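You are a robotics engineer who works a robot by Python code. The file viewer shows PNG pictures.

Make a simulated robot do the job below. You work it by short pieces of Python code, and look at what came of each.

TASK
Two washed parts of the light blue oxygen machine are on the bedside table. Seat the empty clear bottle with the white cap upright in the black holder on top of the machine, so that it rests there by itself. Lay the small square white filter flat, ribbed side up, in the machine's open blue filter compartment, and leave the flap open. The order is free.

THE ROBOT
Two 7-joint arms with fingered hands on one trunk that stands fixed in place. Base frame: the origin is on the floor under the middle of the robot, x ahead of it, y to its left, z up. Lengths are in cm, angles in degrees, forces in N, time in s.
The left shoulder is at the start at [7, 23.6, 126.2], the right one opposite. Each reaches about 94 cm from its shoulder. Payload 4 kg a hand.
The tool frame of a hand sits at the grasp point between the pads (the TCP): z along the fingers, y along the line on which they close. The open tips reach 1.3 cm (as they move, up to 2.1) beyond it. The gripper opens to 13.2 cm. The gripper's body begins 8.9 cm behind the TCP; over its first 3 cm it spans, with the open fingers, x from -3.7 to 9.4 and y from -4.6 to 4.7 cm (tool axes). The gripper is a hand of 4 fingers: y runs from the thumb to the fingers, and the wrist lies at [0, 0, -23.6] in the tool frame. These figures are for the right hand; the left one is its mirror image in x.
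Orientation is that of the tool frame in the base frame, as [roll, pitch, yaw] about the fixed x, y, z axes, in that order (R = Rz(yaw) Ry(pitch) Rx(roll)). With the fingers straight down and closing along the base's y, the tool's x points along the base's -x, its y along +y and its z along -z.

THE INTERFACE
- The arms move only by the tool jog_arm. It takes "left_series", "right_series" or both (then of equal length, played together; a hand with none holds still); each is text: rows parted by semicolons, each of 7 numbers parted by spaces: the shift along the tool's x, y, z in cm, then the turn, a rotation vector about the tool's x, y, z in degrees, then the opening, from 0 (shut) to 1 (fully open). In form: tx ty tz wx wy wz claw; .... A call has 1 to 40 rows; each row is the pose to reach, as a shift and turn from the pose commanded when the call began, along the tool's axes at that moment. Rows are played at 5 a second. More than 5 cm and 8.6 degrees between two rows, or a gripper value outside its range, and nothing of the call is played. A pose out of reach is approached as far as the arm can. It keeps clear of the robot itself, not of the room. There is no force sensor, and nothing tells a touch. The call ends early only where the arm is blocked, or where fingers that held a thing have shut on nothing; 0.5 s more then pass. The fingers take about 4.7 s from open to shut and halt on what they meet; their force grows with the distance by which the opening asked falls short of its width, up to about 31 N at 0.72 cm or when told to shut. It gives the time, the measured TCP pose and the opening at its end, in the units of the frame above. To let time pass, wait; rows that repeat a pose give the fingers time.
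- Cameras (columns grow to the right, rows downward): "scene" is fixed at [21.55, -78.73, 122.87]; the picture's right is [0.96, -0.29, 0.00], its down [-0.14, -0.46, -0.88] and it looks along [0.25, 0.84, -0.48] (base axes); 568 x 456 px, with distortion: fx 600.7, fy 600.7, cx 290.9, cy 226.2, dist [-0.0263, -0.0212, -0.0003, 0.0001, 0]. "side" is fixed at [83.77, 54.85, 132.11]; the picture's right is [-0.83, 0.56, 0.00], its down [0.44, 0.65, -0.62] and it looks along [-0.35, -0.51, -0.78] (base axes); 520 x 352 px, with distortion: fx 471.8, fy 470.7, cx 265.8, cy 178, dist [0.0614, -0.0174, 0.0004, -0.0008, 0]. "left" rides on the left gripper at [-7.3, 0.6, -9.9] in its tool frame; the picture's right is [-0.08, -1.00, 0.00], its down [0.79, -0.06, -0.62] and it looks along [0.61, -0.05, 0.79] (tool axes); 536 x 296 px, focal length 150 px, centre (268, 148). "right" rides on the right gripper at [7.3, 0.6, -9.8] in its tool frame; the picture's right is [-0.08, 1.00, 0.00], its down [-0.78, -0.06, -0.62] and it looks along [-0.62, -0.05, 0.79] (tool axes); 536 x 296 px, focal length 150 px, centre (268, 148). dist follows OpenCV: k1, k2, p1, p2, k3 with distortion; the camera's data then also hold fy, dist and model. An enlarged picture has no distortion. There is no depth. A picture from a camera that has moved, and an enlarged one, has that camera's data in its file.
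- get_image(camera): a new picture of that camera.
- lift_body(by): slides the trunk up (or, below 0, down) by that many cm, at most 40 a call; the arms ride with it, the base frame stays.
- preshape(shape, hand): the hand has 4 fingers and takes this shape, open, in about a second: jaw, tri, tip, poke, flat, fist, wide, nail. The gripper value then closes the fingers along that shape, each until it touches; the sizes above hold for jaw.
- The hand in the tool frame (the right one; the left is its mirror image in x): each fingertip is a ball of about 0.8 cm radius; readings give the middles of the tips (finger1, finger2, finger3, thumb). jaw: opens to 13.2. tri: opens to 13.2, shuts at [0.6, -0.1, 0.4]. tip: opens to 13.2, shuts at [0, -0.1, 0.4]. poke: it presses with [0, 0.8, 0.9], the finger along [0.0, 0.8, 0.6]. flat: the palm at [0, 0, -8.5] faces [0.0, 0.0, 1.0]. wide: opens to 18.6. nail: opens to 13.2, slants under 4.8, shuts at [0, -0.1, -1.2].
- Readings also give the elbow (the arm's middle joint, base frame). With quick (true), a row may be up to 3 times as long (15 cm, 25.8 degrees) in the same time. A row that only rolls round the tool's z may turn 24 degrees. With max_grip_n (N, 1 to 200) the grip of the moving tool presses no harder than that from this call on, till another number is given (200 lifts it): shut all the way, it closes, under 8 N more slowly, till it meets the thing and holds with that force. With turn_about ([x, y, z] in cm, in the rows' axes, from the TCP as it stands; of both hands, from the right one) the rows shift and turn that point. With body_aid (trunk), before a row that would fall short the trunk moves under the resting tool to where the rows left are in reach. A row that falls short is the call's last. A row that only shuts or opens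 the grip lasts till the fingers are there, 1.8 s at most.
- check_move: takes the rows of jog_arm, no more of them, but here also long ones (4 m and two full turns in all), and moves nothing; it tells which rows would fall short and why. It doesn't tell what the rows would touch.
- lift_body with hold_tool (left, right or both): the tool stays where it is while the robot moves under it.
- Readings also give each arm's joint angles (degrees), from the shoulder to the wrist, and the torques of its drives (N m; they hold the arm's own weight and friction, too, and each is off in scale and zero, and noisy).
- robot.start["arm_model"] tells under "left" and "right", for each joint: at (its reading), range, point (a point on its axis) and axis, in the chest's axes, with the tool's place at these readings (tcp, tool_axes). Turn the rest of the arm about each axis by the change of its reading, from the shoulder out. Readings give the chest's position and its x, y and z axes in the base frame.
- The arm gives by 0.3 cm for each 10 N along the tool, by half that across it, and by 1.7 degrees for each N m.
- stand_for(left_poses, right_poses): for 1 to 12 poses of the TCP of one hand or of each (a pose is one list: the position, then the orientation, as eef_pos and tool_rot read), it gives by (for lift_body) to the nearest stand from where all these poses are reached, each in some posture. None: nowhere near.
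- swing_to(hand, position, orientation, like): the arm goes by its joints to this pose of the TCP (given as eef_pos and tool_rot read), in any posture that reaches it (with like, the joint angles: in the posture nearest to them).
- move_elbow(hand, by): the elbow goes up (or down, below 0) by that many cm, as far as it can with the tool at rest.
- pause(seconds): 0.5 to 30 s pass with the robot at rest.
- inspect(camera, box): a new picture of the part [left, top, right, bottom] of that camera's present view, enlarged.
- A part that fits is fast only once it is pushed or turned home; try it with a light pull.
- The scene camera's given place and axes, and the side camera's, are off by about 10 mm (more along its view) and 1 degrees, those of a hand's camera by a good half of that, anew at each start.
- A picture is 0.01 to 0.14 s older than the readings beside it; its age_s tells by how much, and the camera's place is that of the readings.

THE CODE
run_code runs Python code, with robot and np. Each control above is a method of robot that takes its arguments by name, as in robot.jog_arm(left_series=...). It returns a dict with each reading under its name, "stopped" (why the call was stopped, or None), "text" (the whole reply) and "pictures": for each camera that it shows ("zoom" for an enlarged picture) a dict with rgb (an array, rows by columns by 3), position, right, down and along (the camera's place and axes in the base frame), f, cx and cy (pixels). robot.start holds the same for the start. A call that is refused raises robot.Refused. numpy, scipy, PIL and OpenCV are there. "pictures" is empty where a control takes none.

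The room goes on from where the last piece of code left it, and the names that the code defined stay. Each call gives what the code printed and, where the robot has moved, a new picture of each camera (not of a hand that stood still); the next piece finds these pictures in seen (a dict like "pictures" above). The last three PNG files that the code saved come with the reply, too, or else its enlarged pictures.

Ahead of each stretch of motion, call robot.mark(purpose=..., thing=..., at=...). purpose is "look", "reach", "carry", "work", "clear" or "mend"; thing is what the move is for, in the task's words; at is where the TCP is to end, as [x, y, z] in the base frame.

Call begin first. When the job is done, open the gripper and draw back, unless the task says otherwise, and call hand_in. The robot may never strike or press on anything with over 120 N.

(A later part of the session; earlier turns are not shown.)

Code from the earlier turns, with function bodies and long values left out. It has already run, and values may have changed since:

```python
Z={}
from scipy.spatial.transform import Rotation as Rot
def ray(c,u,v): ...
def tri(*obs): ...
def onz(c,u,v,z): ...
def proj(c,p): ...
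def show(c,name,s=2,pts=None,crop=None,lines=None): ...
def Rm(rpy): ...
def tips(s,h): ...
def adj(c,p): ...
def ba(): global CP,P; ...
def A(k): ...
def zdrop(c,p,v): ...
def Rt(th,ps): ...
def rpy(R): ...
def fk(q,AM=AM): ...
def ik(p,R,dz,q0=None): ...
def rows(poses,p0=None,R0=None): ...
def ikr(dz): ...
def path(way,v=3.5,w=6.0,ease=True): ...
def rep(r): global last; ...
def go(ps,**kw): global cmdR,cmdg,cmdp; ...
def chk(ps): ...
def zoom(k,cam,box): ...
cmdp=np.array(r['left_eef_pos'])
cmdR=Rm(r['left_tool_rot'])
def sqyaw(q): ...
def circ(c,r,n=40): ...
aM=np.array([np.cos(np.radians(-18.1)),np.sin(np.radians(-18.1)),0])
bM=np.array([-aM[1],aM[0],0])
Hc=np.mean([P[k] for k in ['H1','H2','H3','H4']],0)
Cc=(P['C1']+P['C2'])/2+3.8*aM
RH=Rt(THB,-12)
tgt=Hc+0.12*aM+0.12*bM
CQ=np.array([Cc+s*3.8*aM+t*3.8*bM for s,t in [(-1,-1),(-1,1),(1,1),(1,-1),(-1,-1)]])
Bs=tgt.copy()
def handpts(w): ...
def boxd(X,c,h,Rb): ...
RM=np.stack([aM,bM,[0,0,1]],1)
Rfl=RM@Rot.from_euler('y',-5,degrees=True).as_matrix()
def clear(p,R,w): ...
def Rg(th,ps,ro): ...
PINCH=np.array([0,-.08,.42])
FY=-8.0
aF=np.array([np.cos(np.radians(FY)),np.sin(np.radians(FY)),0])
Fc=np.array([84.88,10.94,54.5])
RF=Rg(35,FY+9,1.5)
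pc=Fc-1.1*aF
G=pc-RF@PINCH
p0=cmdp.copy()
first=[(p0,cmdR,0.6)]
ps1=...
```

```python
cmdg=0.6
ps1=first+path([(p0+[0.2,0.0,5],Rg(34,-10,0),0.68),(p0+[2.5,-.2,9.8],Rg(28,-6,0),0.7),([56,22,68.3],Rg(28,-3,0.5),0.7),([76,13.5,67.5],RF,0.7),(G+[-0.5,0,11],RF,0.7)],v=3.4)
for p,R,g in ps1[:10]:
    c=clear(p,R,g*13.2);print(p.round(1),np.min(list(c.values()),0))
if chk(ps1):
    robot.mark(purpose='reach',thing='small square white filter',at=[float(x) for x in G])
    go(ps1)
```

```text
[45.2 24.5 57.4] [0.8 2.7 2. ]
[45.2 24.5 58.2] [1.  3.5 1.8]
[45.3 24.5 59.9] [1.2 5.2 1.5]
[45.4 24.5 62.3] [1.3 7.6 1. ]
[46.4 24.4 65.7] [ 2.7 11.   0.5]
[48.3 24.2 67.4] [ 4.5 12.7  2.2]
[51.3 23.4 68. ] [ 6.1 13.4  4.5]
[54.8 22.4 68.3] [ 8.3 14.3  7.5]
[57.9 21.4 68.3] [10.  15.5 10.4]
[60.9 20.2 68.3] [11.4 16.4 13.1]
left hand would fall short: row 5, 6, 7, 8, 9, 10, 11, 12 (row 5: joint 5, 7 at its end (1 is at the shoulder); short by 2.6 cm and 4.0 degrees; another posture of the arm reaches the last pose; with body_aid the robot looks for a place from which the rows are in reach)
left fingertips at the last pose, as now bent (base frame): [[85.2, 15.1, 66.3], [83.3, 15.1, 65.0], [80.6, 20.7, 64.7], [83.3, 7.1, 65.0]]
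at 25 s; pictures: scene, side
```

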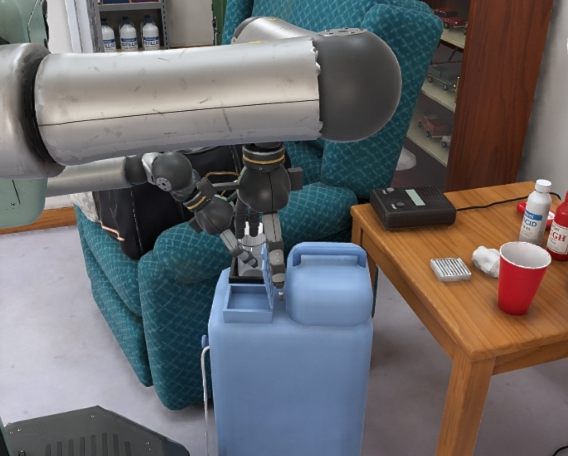

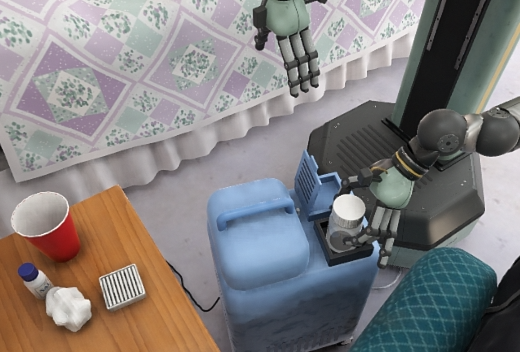

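```python
cands={}
for nm,(th,ya) in {'a':(40,-12),'b':(43,-15),'c':(45,-17)}.items():
    cmdg=0.6
    ps1=first+path([(p0+[-0.4,0.2,5],Rg((th+38.5)/2,(ya-12)/2,0),0.68),(p0+[1.6,.3,9.8],Rg(th,ya,0),0.7),([55,23.5,68.3],Rg(th,ya,0),0.7),([76,14,67.5],Rg(37,-3,1),0.7),(G+[-0.5,0,11],RF,0.7)],v=3.4)
    print(nm,np.min([np.min(list(clear(p,R,g*13.2).values()),0) for p,R,g in ps1[1:]],0))
    cands[nm]=(chk(ps1),ps1)
```

```text
a [0.9 3.5 1.3]
every row is in reach
left fingertips at the last pose, as now bent (base frame): [[85.2, 15.1, 66.3], [83.3, 15.1, 65.0], [80.6, 20.7, 64.7], [83.3, 7.1, 65.0]]
b [0.9 3.5 1.4]
every row is in reach
left fingertips at the last pose, as now bent (base frame): [[85.2, 15.1, 66.3], [83.3, 15.1, 65.0], [80.6, 20.7, 64.7], [83.3, 7.1, 65.0]]
c [0.9 3.5 1.6]
every row is in reach
left fingertips at the last pose, as now bent (base frame): [[85.2, 15.1, 66.3], [83.3, 15.1, 65.0], [80.6, 20.7, 64.7], [83.3, 7.1, 65.0]]
at 25 s; pictures: scene, side
```

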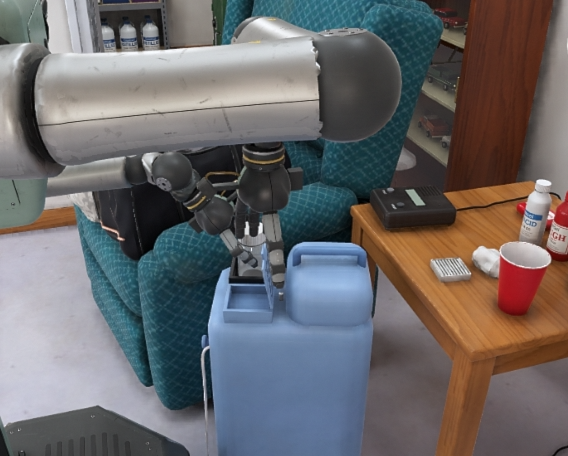

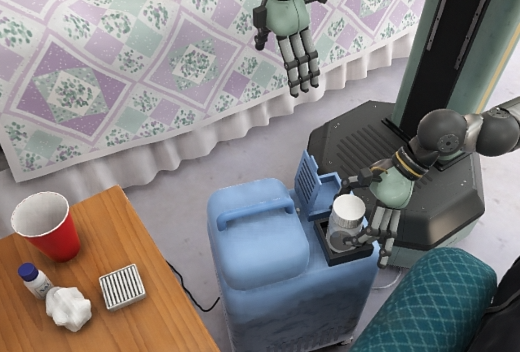

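```python
robot.mark(purpose='reach',thing='small square white filter',at=[float(x) for x in G])
go(cands['b'][1])
S10=last
zoom('l_10','left',[170,70,350,180]);zoom('sd_10','side',[275,140,405,275]);zoom('sc_10','scene',[200,215,320,335])
for k,n in [('sd_10','b.png'),('sc_10','c.png')]:
    show(Z[k],n,lines=[proj(A(k),circ(tgt+[0,0,11.53],2.85)),proj(A(k),circ(tgt,2.3)),proj(A(k),CQ)],pts=proj(A(k),[P['FL1'],P['FL2']]))
def sq(c,yaw,h):
    a=np.array([np.cos(np.radians(yaw)),np.sin(np.radians(yaw)),0]);b=np.array([-a[1],a[0],0])
    return np.array([c+s*h*a+t*h*b for s,t in [(-1,-1),(-1,1),(1,1),(1,-1),(-1,-1)]])
show(Z['l_10'],'a.png',lines=[proj(A('l_10'),sq(Fc,FY,3.33))])
```

```text
stopped None t 29.6
  left_eef_pos [83.11, 11.22, 65.32]
  left_tool_rot [178.3, 35.0, -179.9]
  left_width 8.9
  left_fingertips [[-2.25, 5.31, 0.59], [0.01, 5.39, 0.51], [2.33, 10.28, -1.28], [0.04, -5.44, 0.35]]
  left_joint angles [53.2, 3.5, -33.6, 45.7, -21.6, -58.2, 140.0]
  left_joint torques [25.68, -2.23, 4.07, 8.92, 0.75, 0.41, 0.09]
  left_elbow [36.4, 23.95, 87.53]
  right_eef_pos [40.86, -3.33, 74.27]
  chest position [0.42, 0.11, 106.23]
  cmd [83.05 11.16 65.4 ] [178.2  35.  179.9]
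at 30 s; pictures: scene, left, side, b.png, c.png, a.png
```

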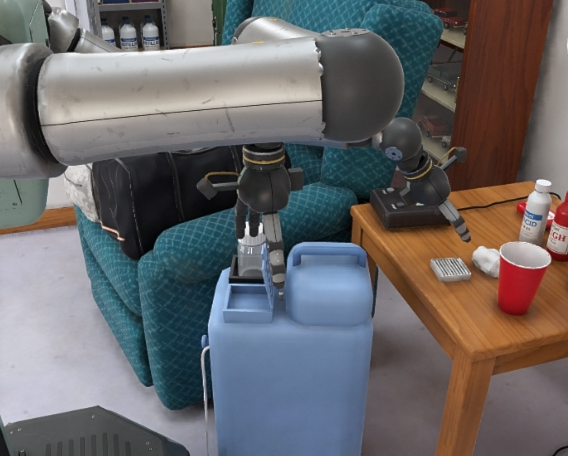

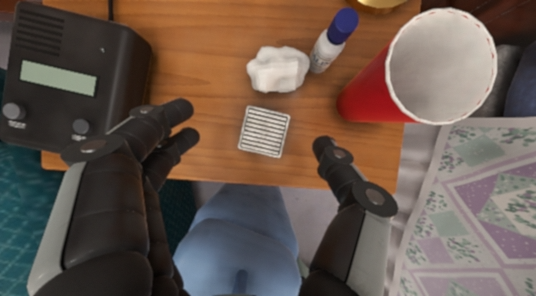

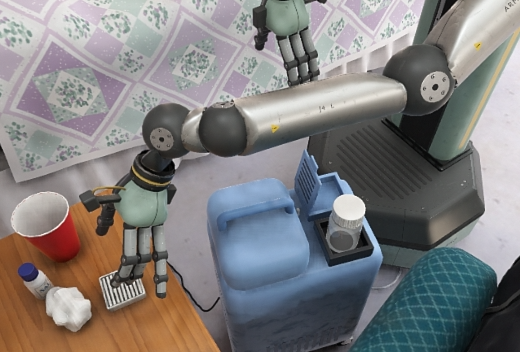

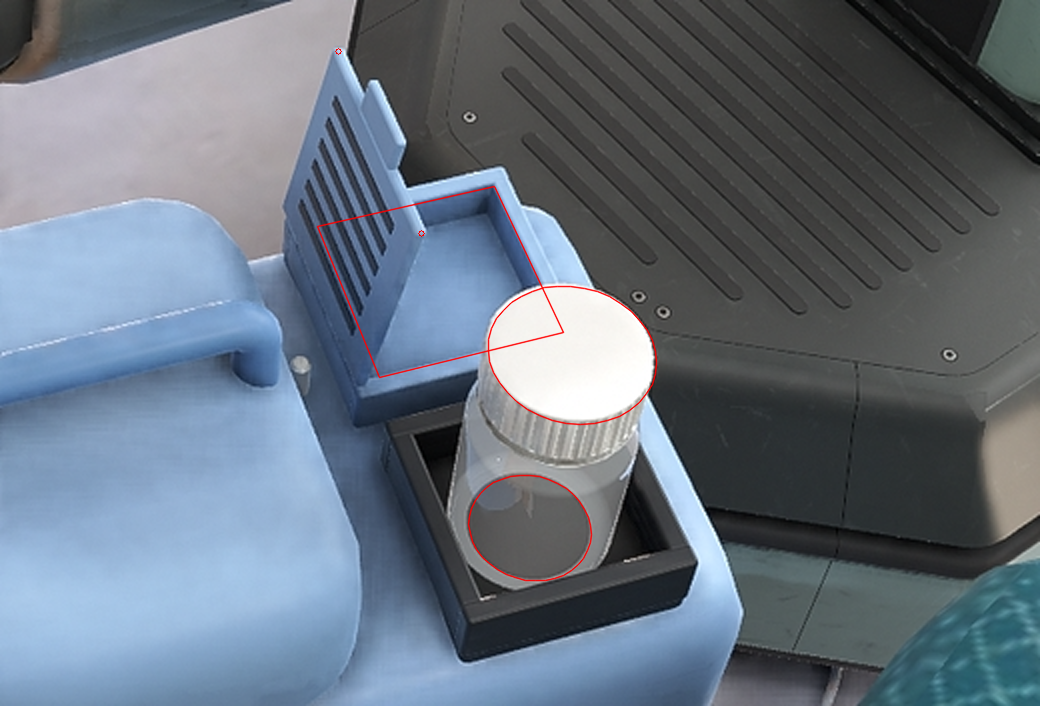

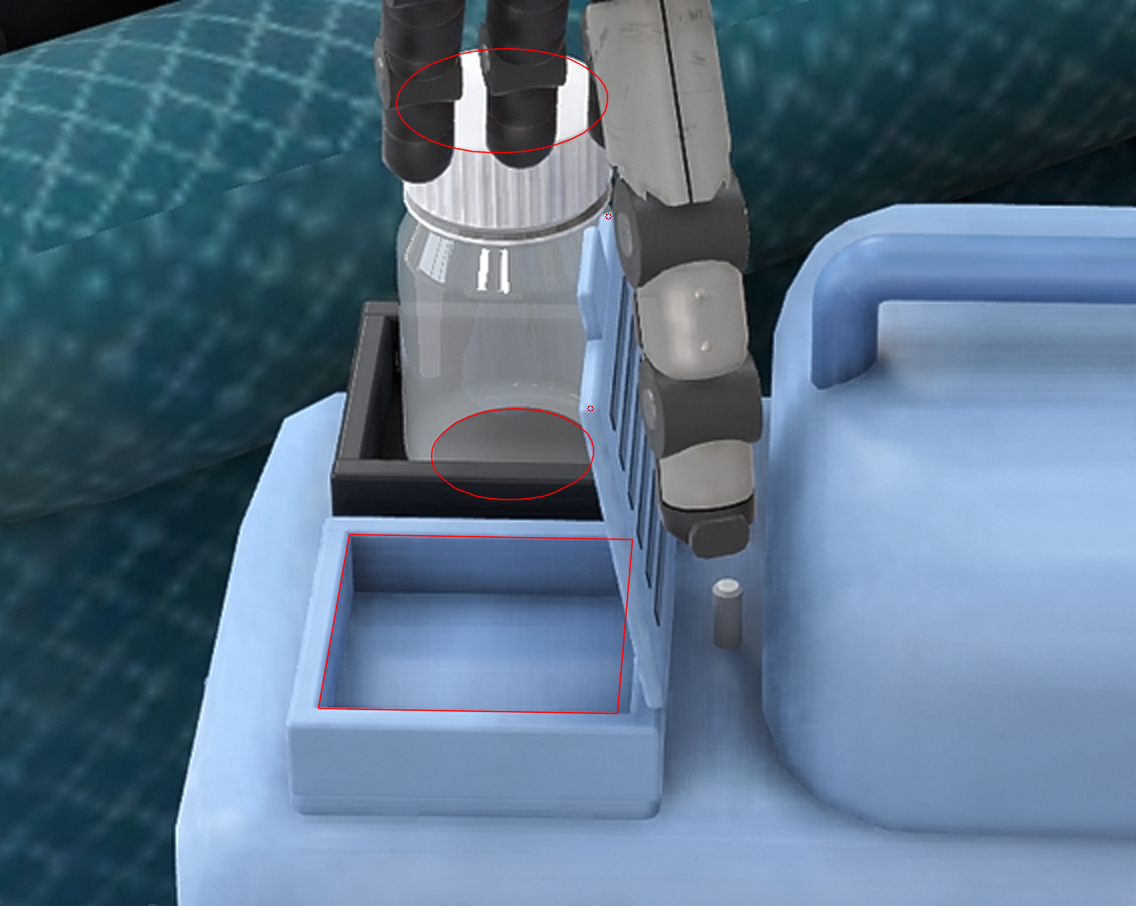

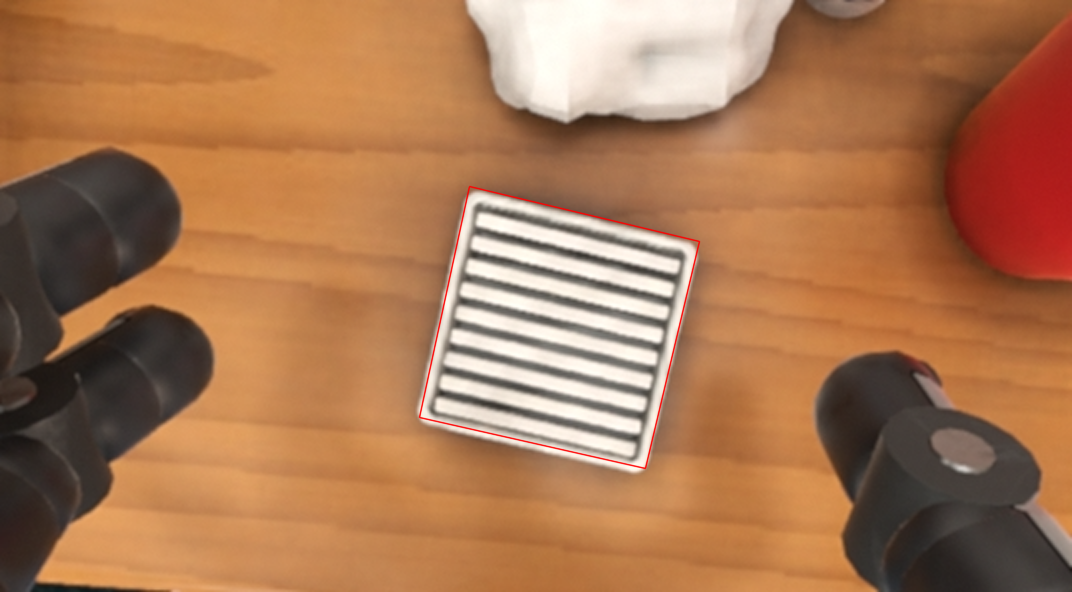

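```python
robot.mark(purpose='reach',thing='small square white filter',at=[float(x) for x in G])
r=robot.lift_body(by=-6,hold_tool='right');rep(r)
print('predicted',cmdp-[0,0,6])
cmdp=cmdp-[0,0,6]
G1=G+[-0.05,0,0.1]
ps=path([(G1,RF,0.62)],v=1.6)
if r['stopped'] is None and np.linalg.norm(cmdp-r['left_eef_pos'])<0.5 and chk(ps):
    go(ps);S11=last
    print(tips(last,'left').round(2))
    zoom('sc_11','scene',[410,225,490,300]);zoom('l_11','left',[160,60,370,200]);zoom('sd_11','side',[85,240,195,335])
    for k,n in [('sc_11','a.png'),('l_11','b.png'),('sd_11','c.png')]: show(Z[k],n,pts=proj(A(k),tips(last,'left')),lines=[proj(A(k),sq(Fc,FY,3.33))])
```

```text
stopped None t 31.2
  left_eef_pos [83.15, 11.2, 59.5]
  left_tool_rot [178.3, 35.0, -179.8]
  left_width 8.9
  left_fingertips [[-2.25, 5.31, 0.59], [0.01, 5.39, 0.51], [2.33, 10.28, -1.28], [0.04, -5.44, 0.35]]
  left_joint angles [53.7, 3.8, -34.4, 45.3, -22.5, -57.7, 141.5]
  left_joint torques [25.08, -1.65, 4.71, 8.55, 0.81, 0.41, 0.05]
  left_elbow [36.4, 24.05, 82.06]
  right_eef_pos [40.91, -3.31, 74.32]
  chest position [0.43, -0.09, 100.32]
predicted [83.04860117 11.15984185 59.39602012]
every row is in reach
left fingertips at the last pose, as now bent (base frame): [[85.7, 16.5, 55.4], [83.7, 16.6, 54.2], [80.7, 21.4, 54.4], [83.8, 5.7, 54.1]]
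stopped None t 33.0
  left_eef_pos [83.79, 11.23, 54.44]
  left_tool_rot [178.4, 35.0, -179.8]
  left_width 8.11
  left_fingertips [[-2.28, 4.8, 0.45], [-0.04, 4.84, 0.51], [2.25, 10.18, -1.14], [0.08, -5.0, 0.28]]
  left_joint angles [55.2, 0.3, -36.9, 32.4, -16.2, -48.3, 137.4]
  left_joint torques [23.67, -2.34, 4.26, 8.68, 0.39, 0.2, 0.11]
  left_elbow [36.92, 21.57, 82.74]
  right_eef_pos [40.9, -3.31, 74.27]
  chest position [0.41, -0.09, 100.32]
  cmd [83.5  11.16 54.5 ] [178.2  35.  179.9]
[[85.82 16.05 55.49]
 [84.02 16.08 54.16]
 [81.09 21.36 54.32]
 [83.98  6.24 54.05]]
at 33 s; pictures: scene, left, side, a.png, b.png, c.png
```

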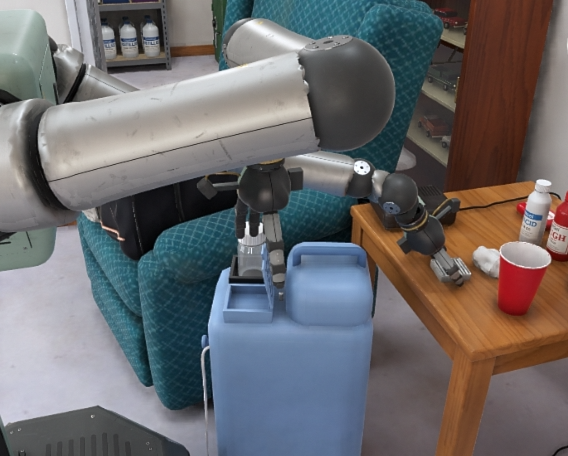

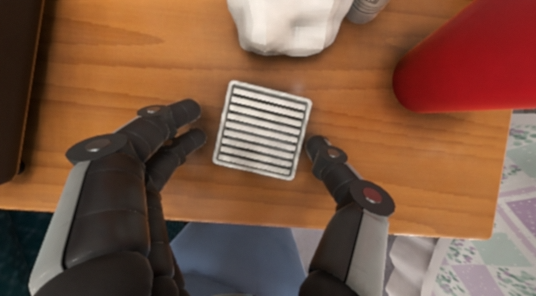

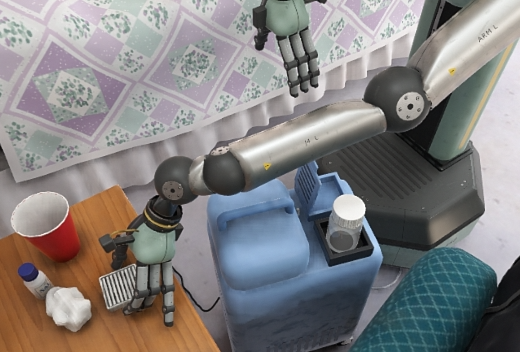

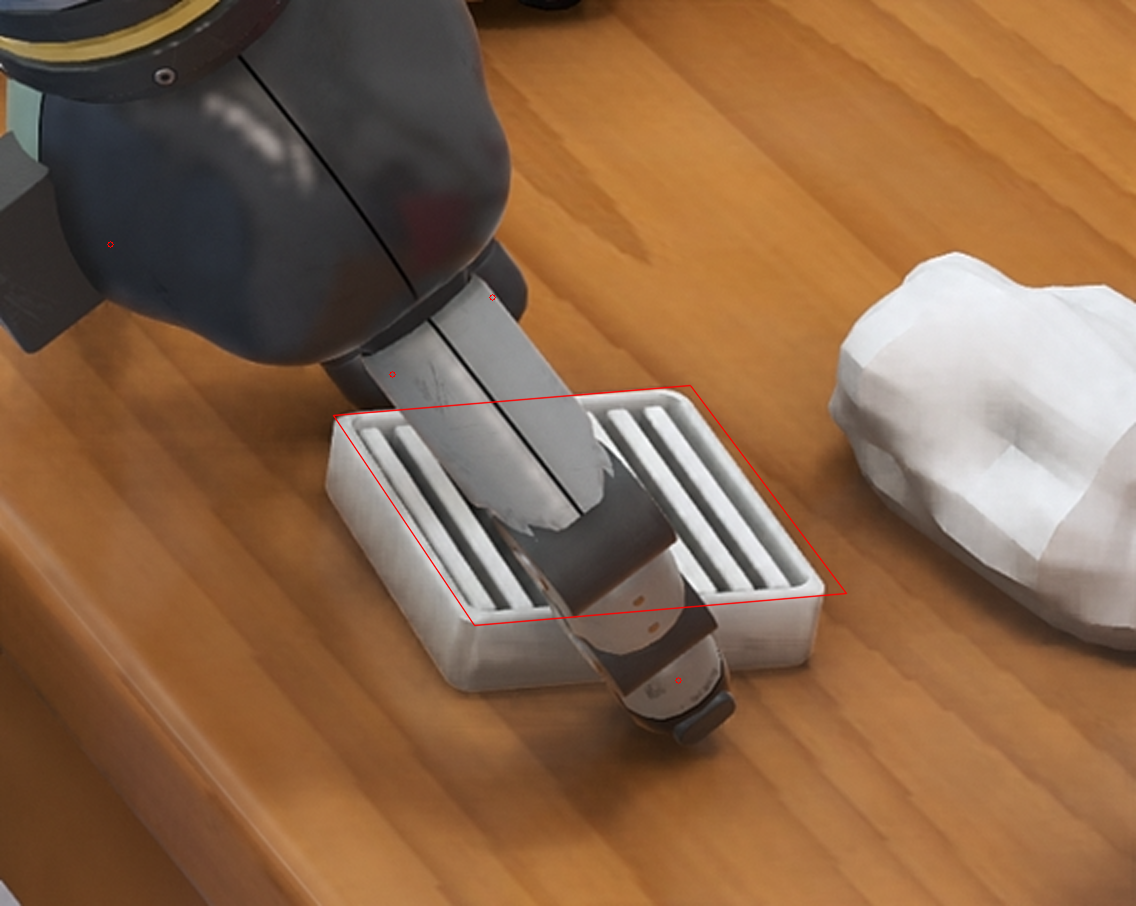

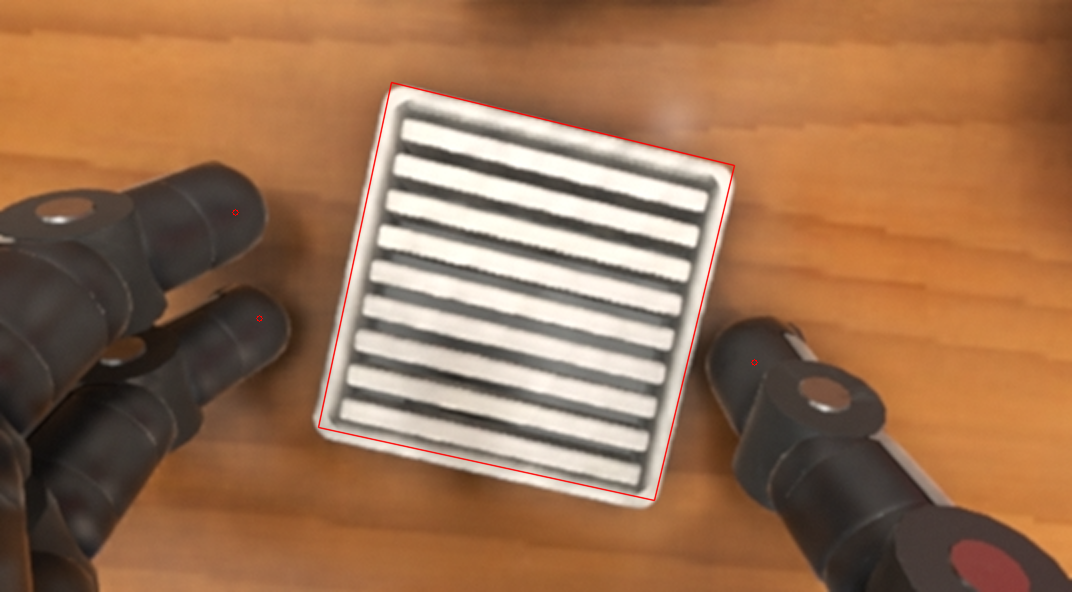

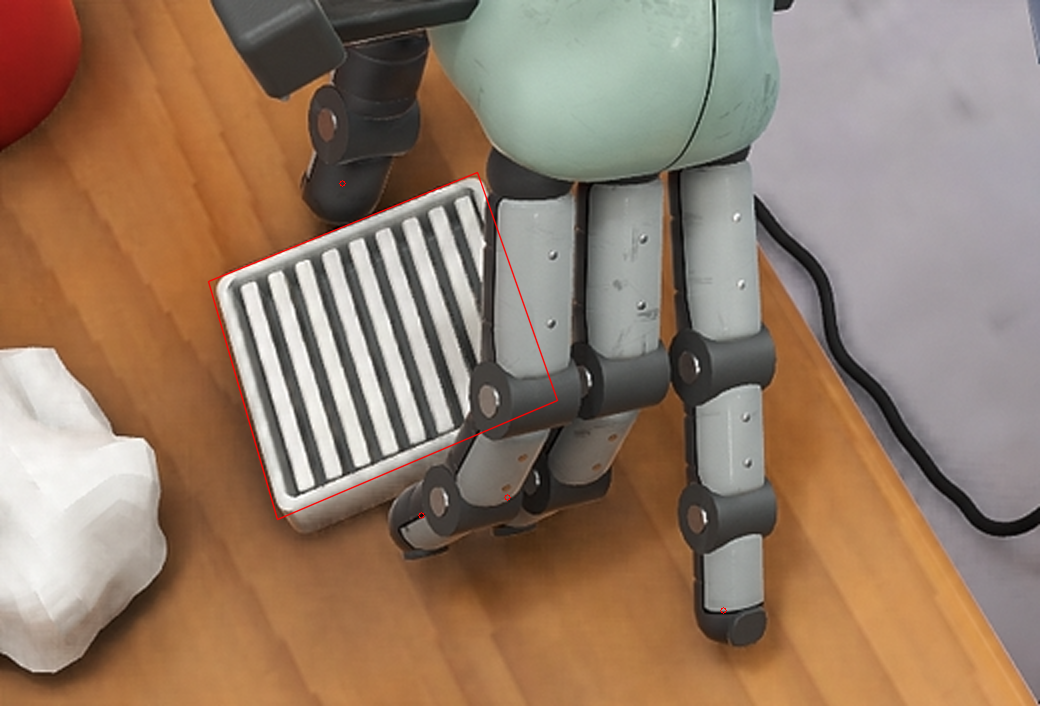

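```python
G2=cmdp+[-0.2,-0.08,-0.1]
robot.mark(purpose='reach',thing='small square white filter',at=[float(x) for x in G2])
go([(G2,cmdR,0.58),(G2,cmdR,0.46)],max_grip_n=12)
S12=last
print(tips(last,'left').round(2))
zoom('sc_12','scene',[410,225,490,300]);zoom('l_12','left',[160,60,370,200]);zoom('sd_12','side',[85,240,195,335])
for k,n in [('sc_12','a.png'),('l_12','b.png'),('sd_12','c.png')]: show(Z[k],n,pts=proj(A(k),tips(last,'left')),lines=[proj(A(k),sq(Fc,FY,3.33))])
```

```text
stopped None t 34.3
  left_eef_pos [83.51, 11.06, 54.51]
  left_tool_rot [178.3, 35.1, -179.8]
  left_width 5.86
  left_fingertips [[-2.36, 3.23, 0.47], [0.02, 4.06, 0.56], [2.33, 8.99, -0.29], [0.04, -3.88, 0.37]]
  left_joint angles [54.7, 0.5, -37.1, 33.6, -16.2, -48.9, 137.5]
  left_joint torques [22.47, -1.69, 3.56, 6.73, 0.34, 0.13, 0.12]
  left_elbow [36.77, 22.06, 82.26]
  right_eef_pos [40.89, -3.31, 74.27]
  chest position [0.5, -0.14, 100.37]
  cmd [83.3  11.08 54.4 ] [178.2  35.  179.9]
[[85.64 14.31 55.56]
 [83.73 15.14 54.14]
 [81.25 20.03 53.63]
 [83.77  7.19 54.09]]
at 34 s; pictures: scene, left, side, a.png, b.png, c.png
```

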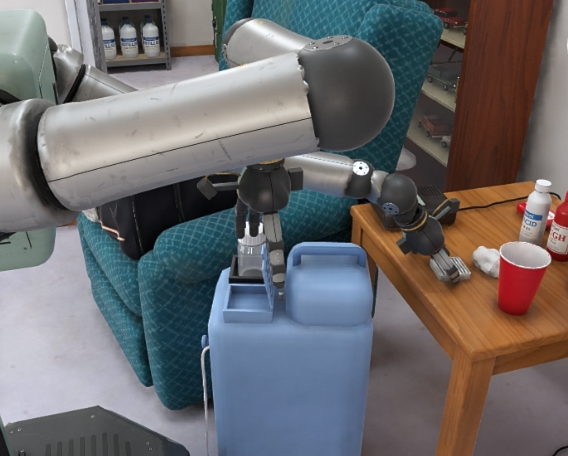

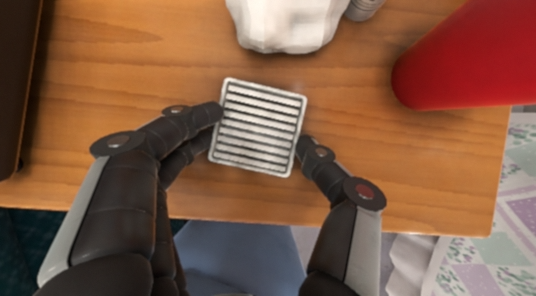

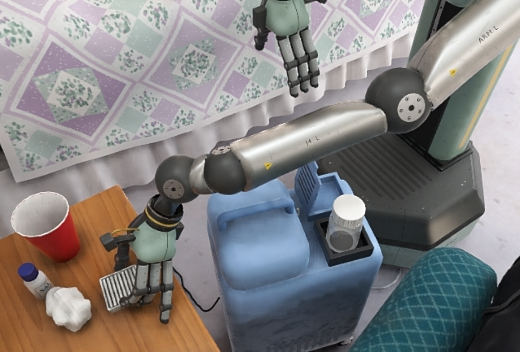

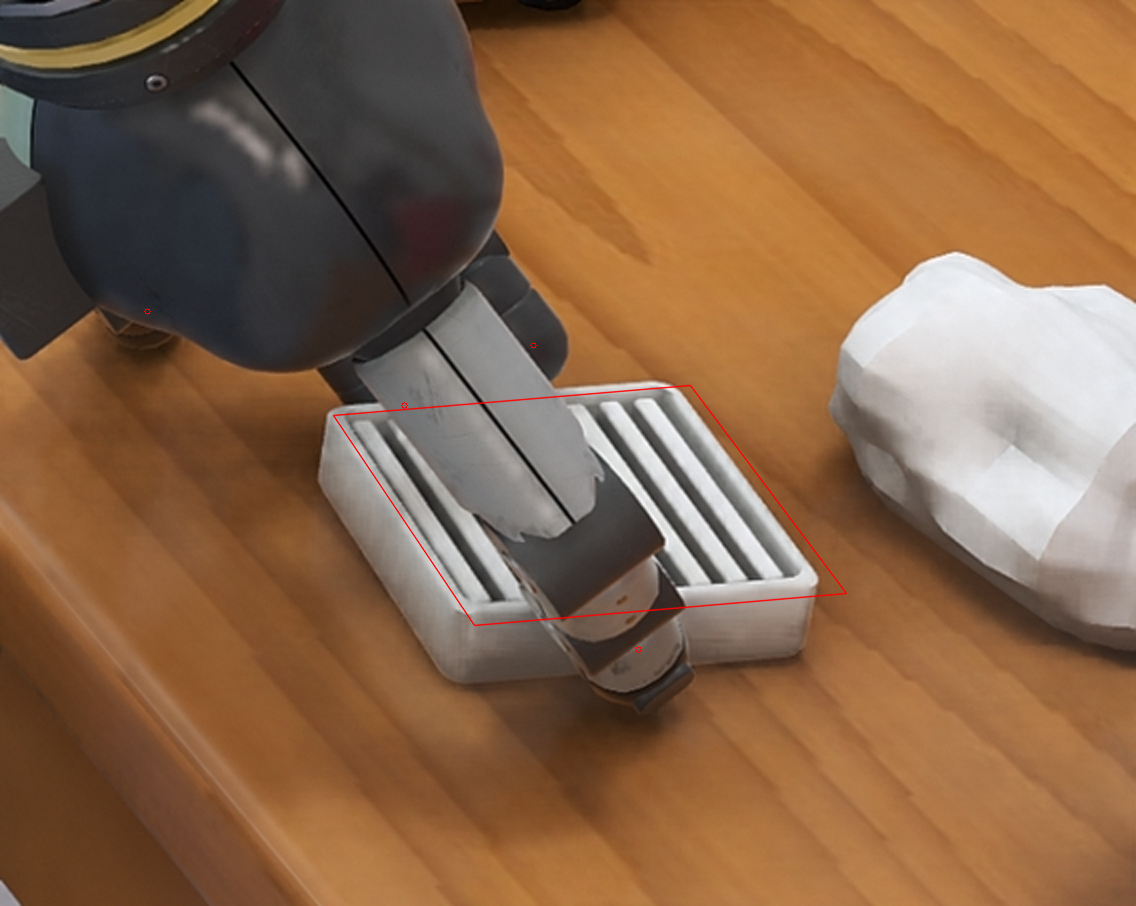

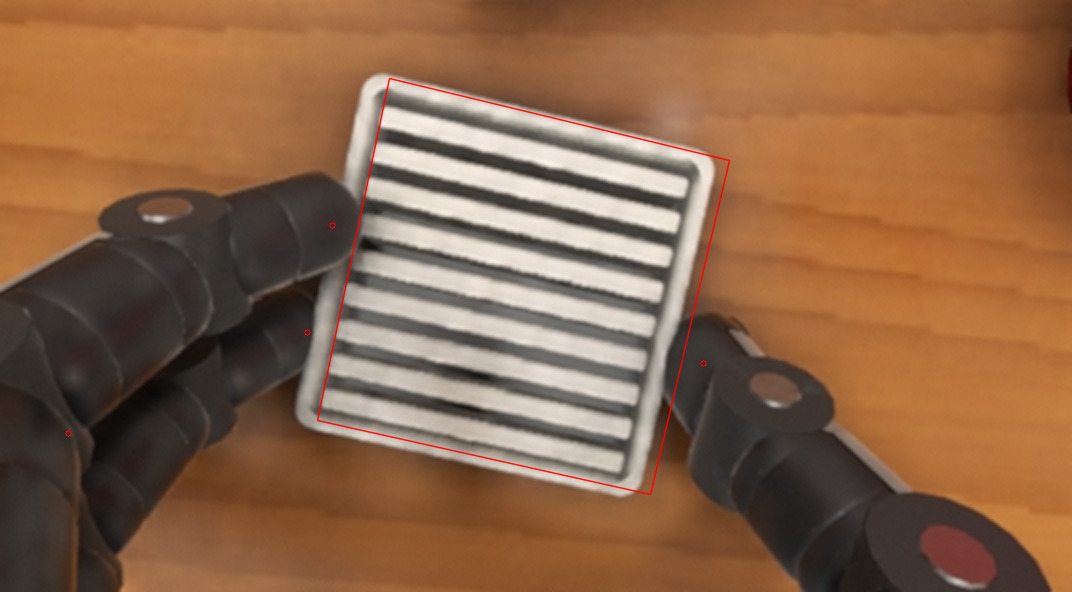

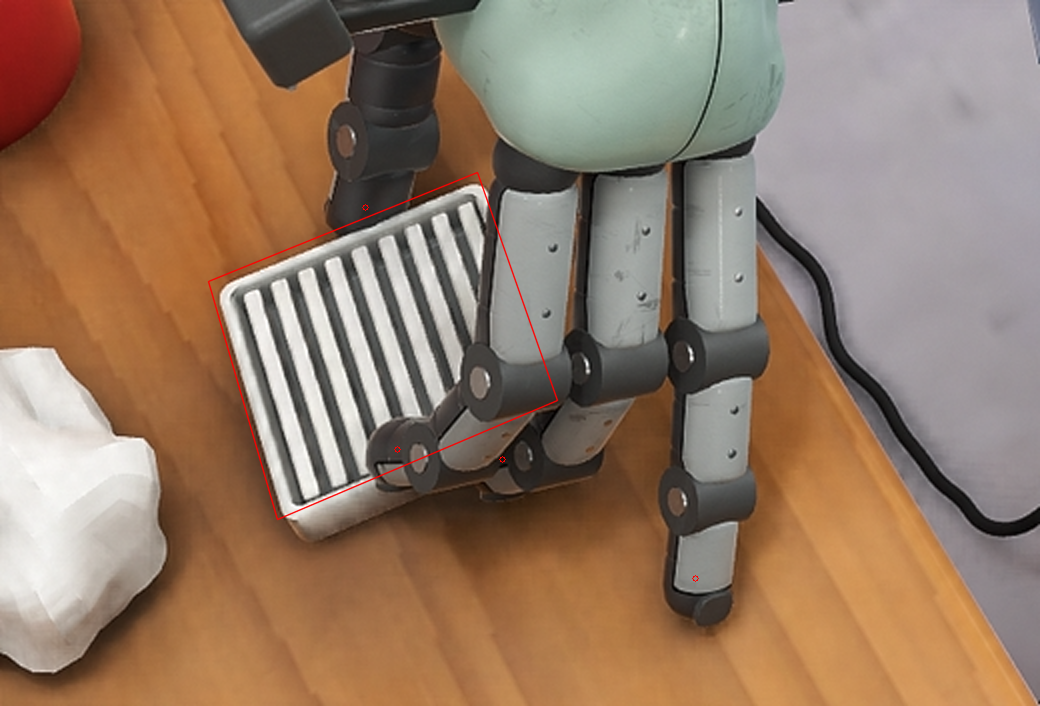

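```python
robot.mark(purpose='carry',thing='small square white filter',at=[40.8,14.7,54.6])
r=robot.lift_body(by=15);rep(r);S13=r
cmdp=cmdp+[0,0,15]
zoom('l_13','left',[160,60,370,200]);zoom('sc_13','scene',[415,160,495,235]);zoom('sd_13','side',[60,215,190,320])
R12=Rm(S12['left_tool_rot']);p12=np.array(S12['left_eef_pos'])
F12=np.array([84.75,11.2,54.5])
def carryF(X,s): return ((X-p12)@R12)@Rm(s['left_tool_rot']).T+s['left_eef_pos']
for k,n in [('sc_13','a.png'),('l_13','b.png'),('sd_13','c.png')]: show(Z[k],n,lines=[proj(A(k),carryF(sq(F12,FY,3.33),S13))])
```

```text
stopped None t 36.6
  left_eef_pos [83.38, 11.0, 69.16]
  left_tool_rot [178.2, 35.0, -180.0]
  left_width 6.09
  left_fingertips [[-2.33, 3.6, 0.52], [0.02, 4.06, 0.56], [2.34, 9.33, -0.47], [-0.01, -4.11, 0.4]]
  left_joint angles [54.8, 0.9, -38.1, 33.6, -17.0, -48.6, 139.1]
  left_joint torques [25.0, -1.65, 4.63, 9.01, 0.7, 0.3, 0.12]
  left_elbow [36.75, 22.25, 97.22]
  right_eef_pos [40.97, -3.22, 89.2]
  chest position [0.57, 0.01, 115.23]
at 37 s; pictures: scene, right, left, side, a.png, b.png, c.png
```

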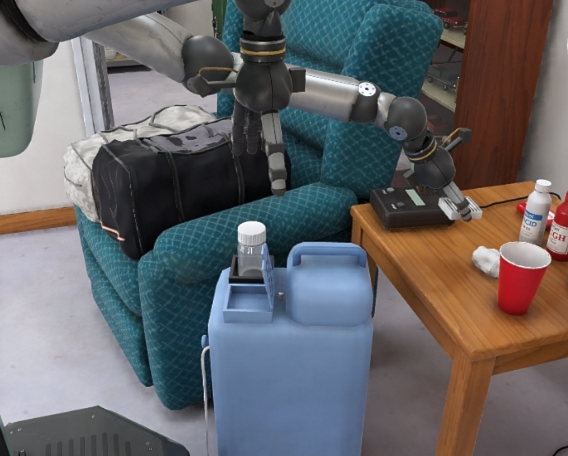

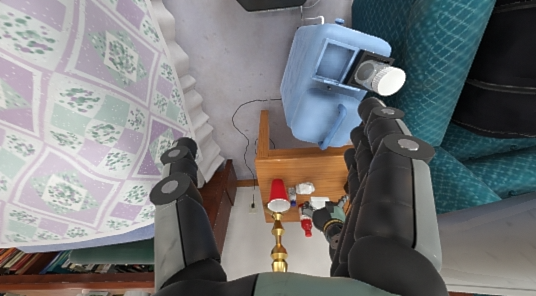

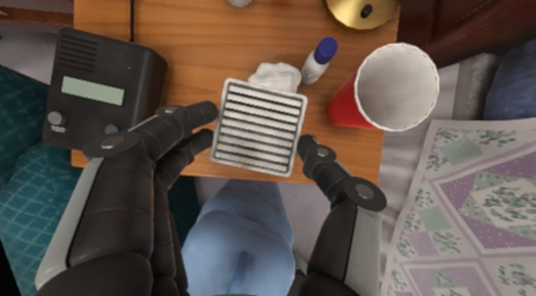

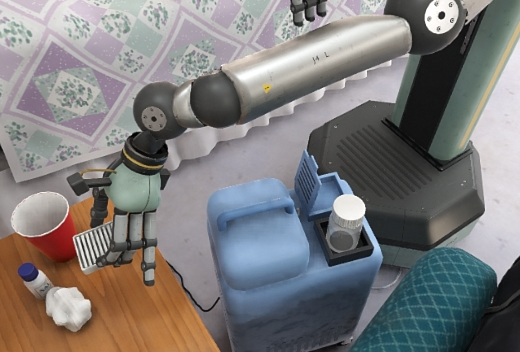

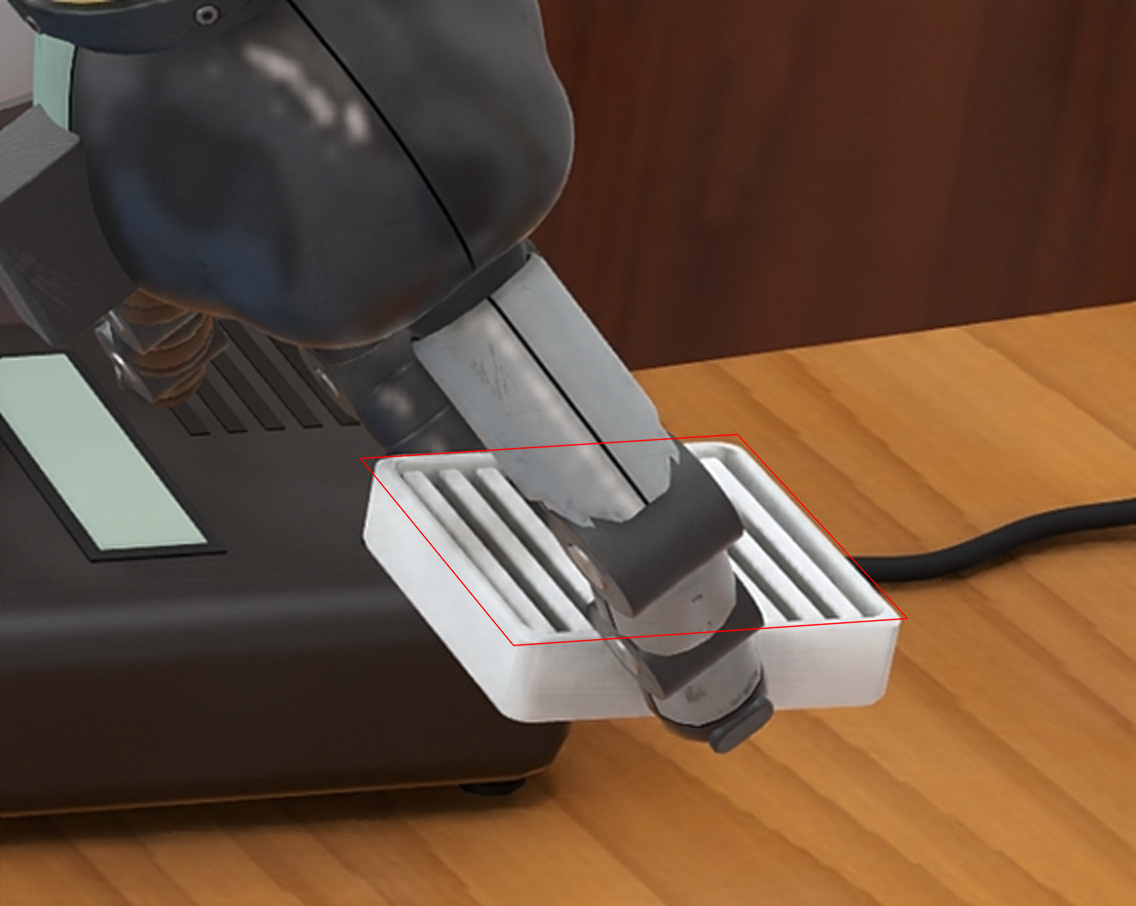

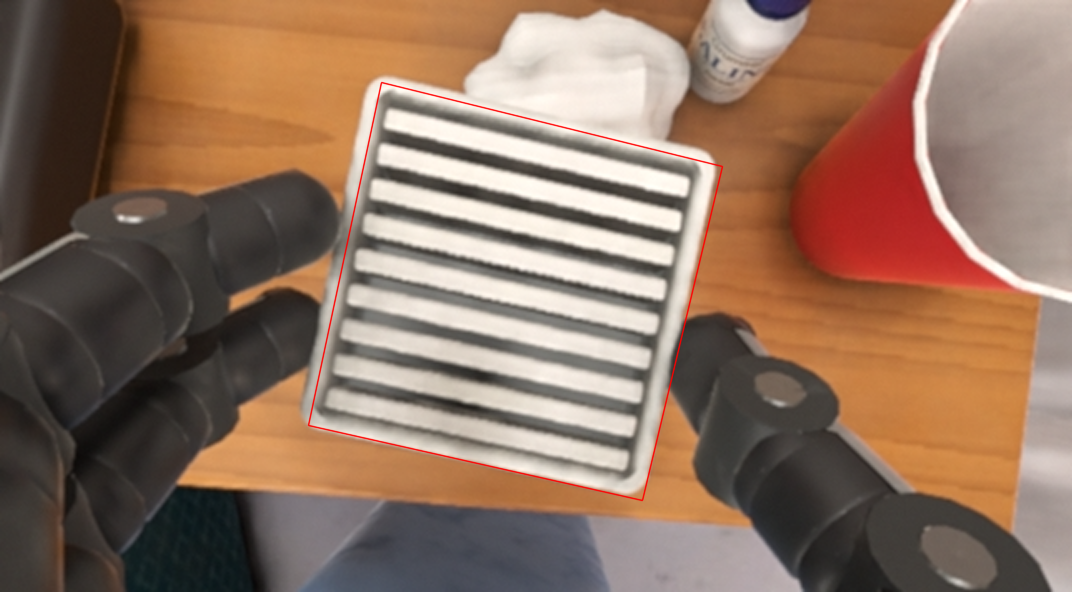

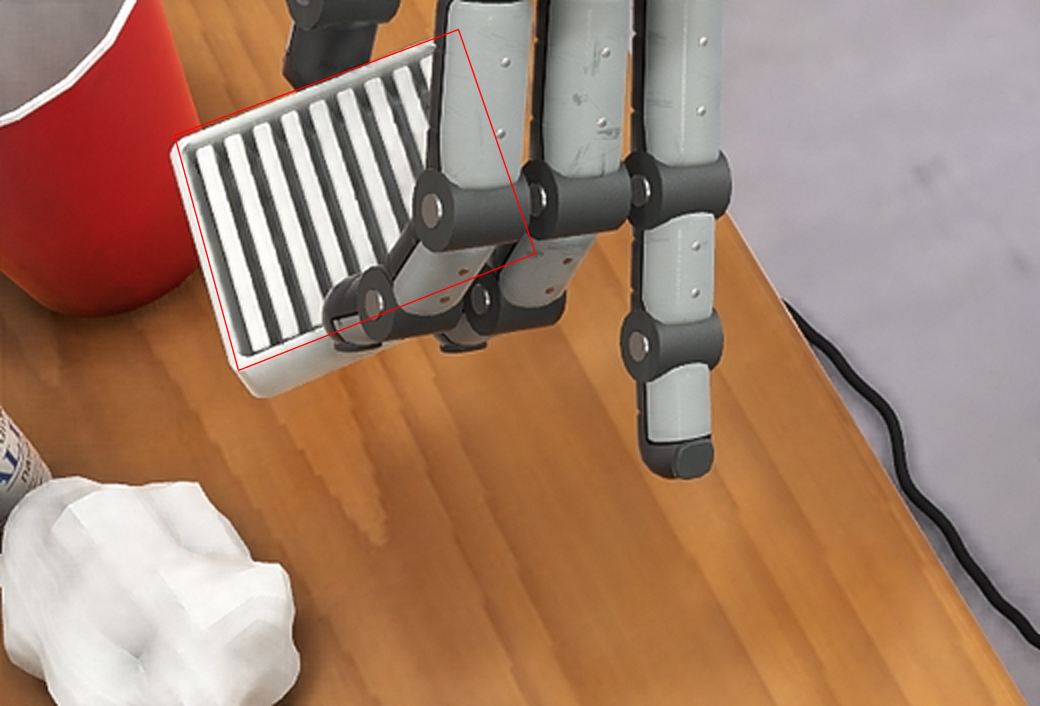

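```python
Ft=R12.T@(F12+[0.03,0.08,0]-p12)     # filter top centre in the tool frame
Rft=R12.T@Rot.from_euler('z',FY,degrees=True).as_matrix()
Cc2=Cc+0.12*aM
def fpose(a,b,z,pitch,yaw=-18.1,roll=0):
    Rf=Rot.from_euler('xyz',[roll,pitch,yaw],degrees=True).as_matrix();R=Rf@Rft.T
    c=Cc2+a*aM+b*bM;c[2]=z
    return c-R@Ft,R,0.46
def fclear(p,R):
    Q=np.array([[s*3.35,t*3.35,h] for s in(-1,1) for t in(-1,0,1) for h in(0,-1.6)])
    X=p+(Ft+Q@Rft.T)@R.T
    return round(float(boxd(X,Cc+3.6*aM+[0,0,5.7],np.array([.35,4.55,5.6]),Rfl).min()),1)
ps=path([fpose(10,0.5,69.6,0),fpose(0,-.4,69.0,0),fpose(-2.8,-.6,66.3,1),fpose(-2.2,-.4,61,3),fpose(-0.8,-.1,57.2,4)],v=2.8)
for p,R,g in ps[-12:]+[fpose(0,0,55.3,5),fpose(0,0,54.4,5)]:
    print(p.round(1),np.min(list(clear(p,R,6.4).values()),0),fclear(p,R))
print(len(ps));ok=chk(ps+[fpose(0,0,54.4,5)])
```

```text
[52.5 11.6 69.6] [ 6.7 15.   7. ] 6.4
[49.8 11.7 69.6] [ 5.7 14.8  5.7] 4.5
[47.1 12.1 69.6] [ 5.4 14.7  4.3] 3.4
[44.4 12.8 69.4] [ 5.3 14.6  3.6] 3.9
[41.9 13.6 69.2] [ 5.1 14.3  3.8] 3.3
[39.5 14.2 68.6] [ 5.4 13.8  4.6] 2.5
[37.9 14.6 66.4] [ 5.1 12.   5.1] 2.1
[38.1 14.6 63.8] [4.1 9.5 4.1] 2.0
[38.5 14.6 61. ] [2.6 6.8 3.9] 1.8
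[39.1 14.5 59.1] [2.1 4.9 3.5] 1.4
[39.6 14.5 57.9] [1.8 3.6 3.1] 1.0
[39.9 14.4 57.3] [1.7 2.9 2.8] 0.8
[40.7 14.3 55.4] [1.4 0.9 2.2] 0.1
[40.7 14.3 54.5] [1.4 0.1 2.2] 0.2
24
every row is in reach
left fingertips at the last pose, as now bent (base frame): [[43.5, 17.3, 55.3], [41.6, 18.2, 54.2], [40.0, 23.7, 54.0], [40.3, 10.1, 54.0]]
at 37 s; pictures: scene, side
```

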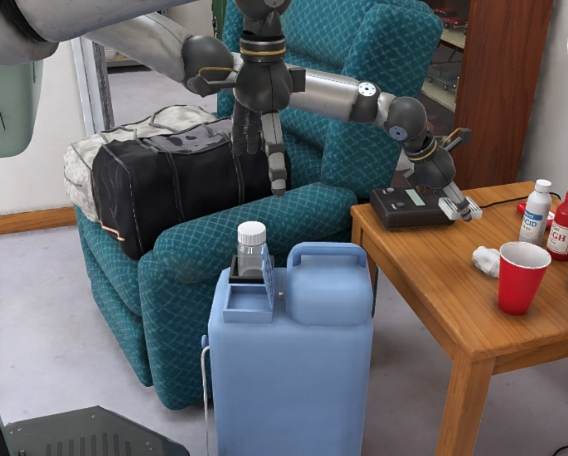

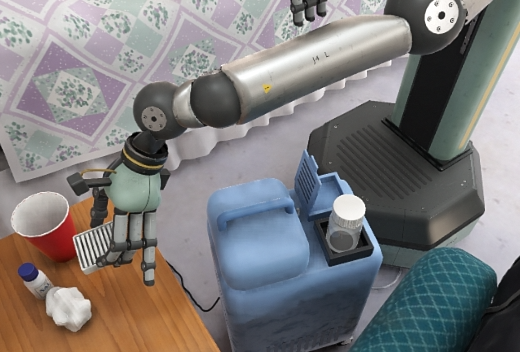

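```python
ps=path([fpose(10,2.2,69.6,0),fpose(0,0,69.0,0),fpose(-2.8,-.6,66.3,1),fpose(-2.2,-.4,61,3),fpose(-0.8,-.1,56.8,4)],v=2.8)
if chk(ps+[fpose(0,0,54.4,5)]):
    robot.mark(purpose='carry',thing='small square white filter',at=[40.7,14.3,54.5])
    go(ps);S14=last
    zoom('l_14','left',[160,55,370,195]);zoom('sc_14','scene',[205,250,295,330]);zoom('r_14','right',[295,25,385,100])
    CQ=np.array([Cc2+s*3.92*aM+t*3.82*bM for s,t in [(-1,-1),(-1,1),(1,1),(1,-1),(-1,-1)]])
    for k,n in [('sc_14','a.png'),('l_14','b.png'),('r_14','c.png')]: show(Z[k],n,lines=[proj(A(k),carryF(sq(F12+[.03,.08,0],FY,3.33),S14)),proj(A(k),CQ)])
```

```text
every row is in reach
left fingertips at the last pose, as now bent (base frame): [[43.5, 17.3, 55.3], [41.6, 18.2, 54.2], [40.0, 23.7, 54.0], [40.3, 10.1, 54.0]]
stopped None t 41.9
  left_eef_pos [39.82, 14.42, 56.83]
  left_tool_rot [177.9, 31.1, 170.0]
  left_width 6.07
  left_fingertips [[-2.33, 3.6, 0.52], [0.04, 3.99, 0.47], [2.31, 9.43, -0.51], [-0.02, -4.03, 0.45]]
  left_joint angles [12.5, 45.4, -74.6, 113.3, 14.6, -61.7, 147.2]
  left_joint torques [7.09, 5.19, 5.1, 8.96, 0.78, 0.25, 0.05]
  left_elbow [13.58, 45.95, 89.32]
  right_eef_pos [40.92, -3.3, 89.26]
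  chest position [0.37, 0.13, 115.24]
  cmd [39.91 14.45 56.9 ] [177.6  31.1 169.7]
at 42 s; pictures: scene, left, side, a.png, b.png, c.png
```

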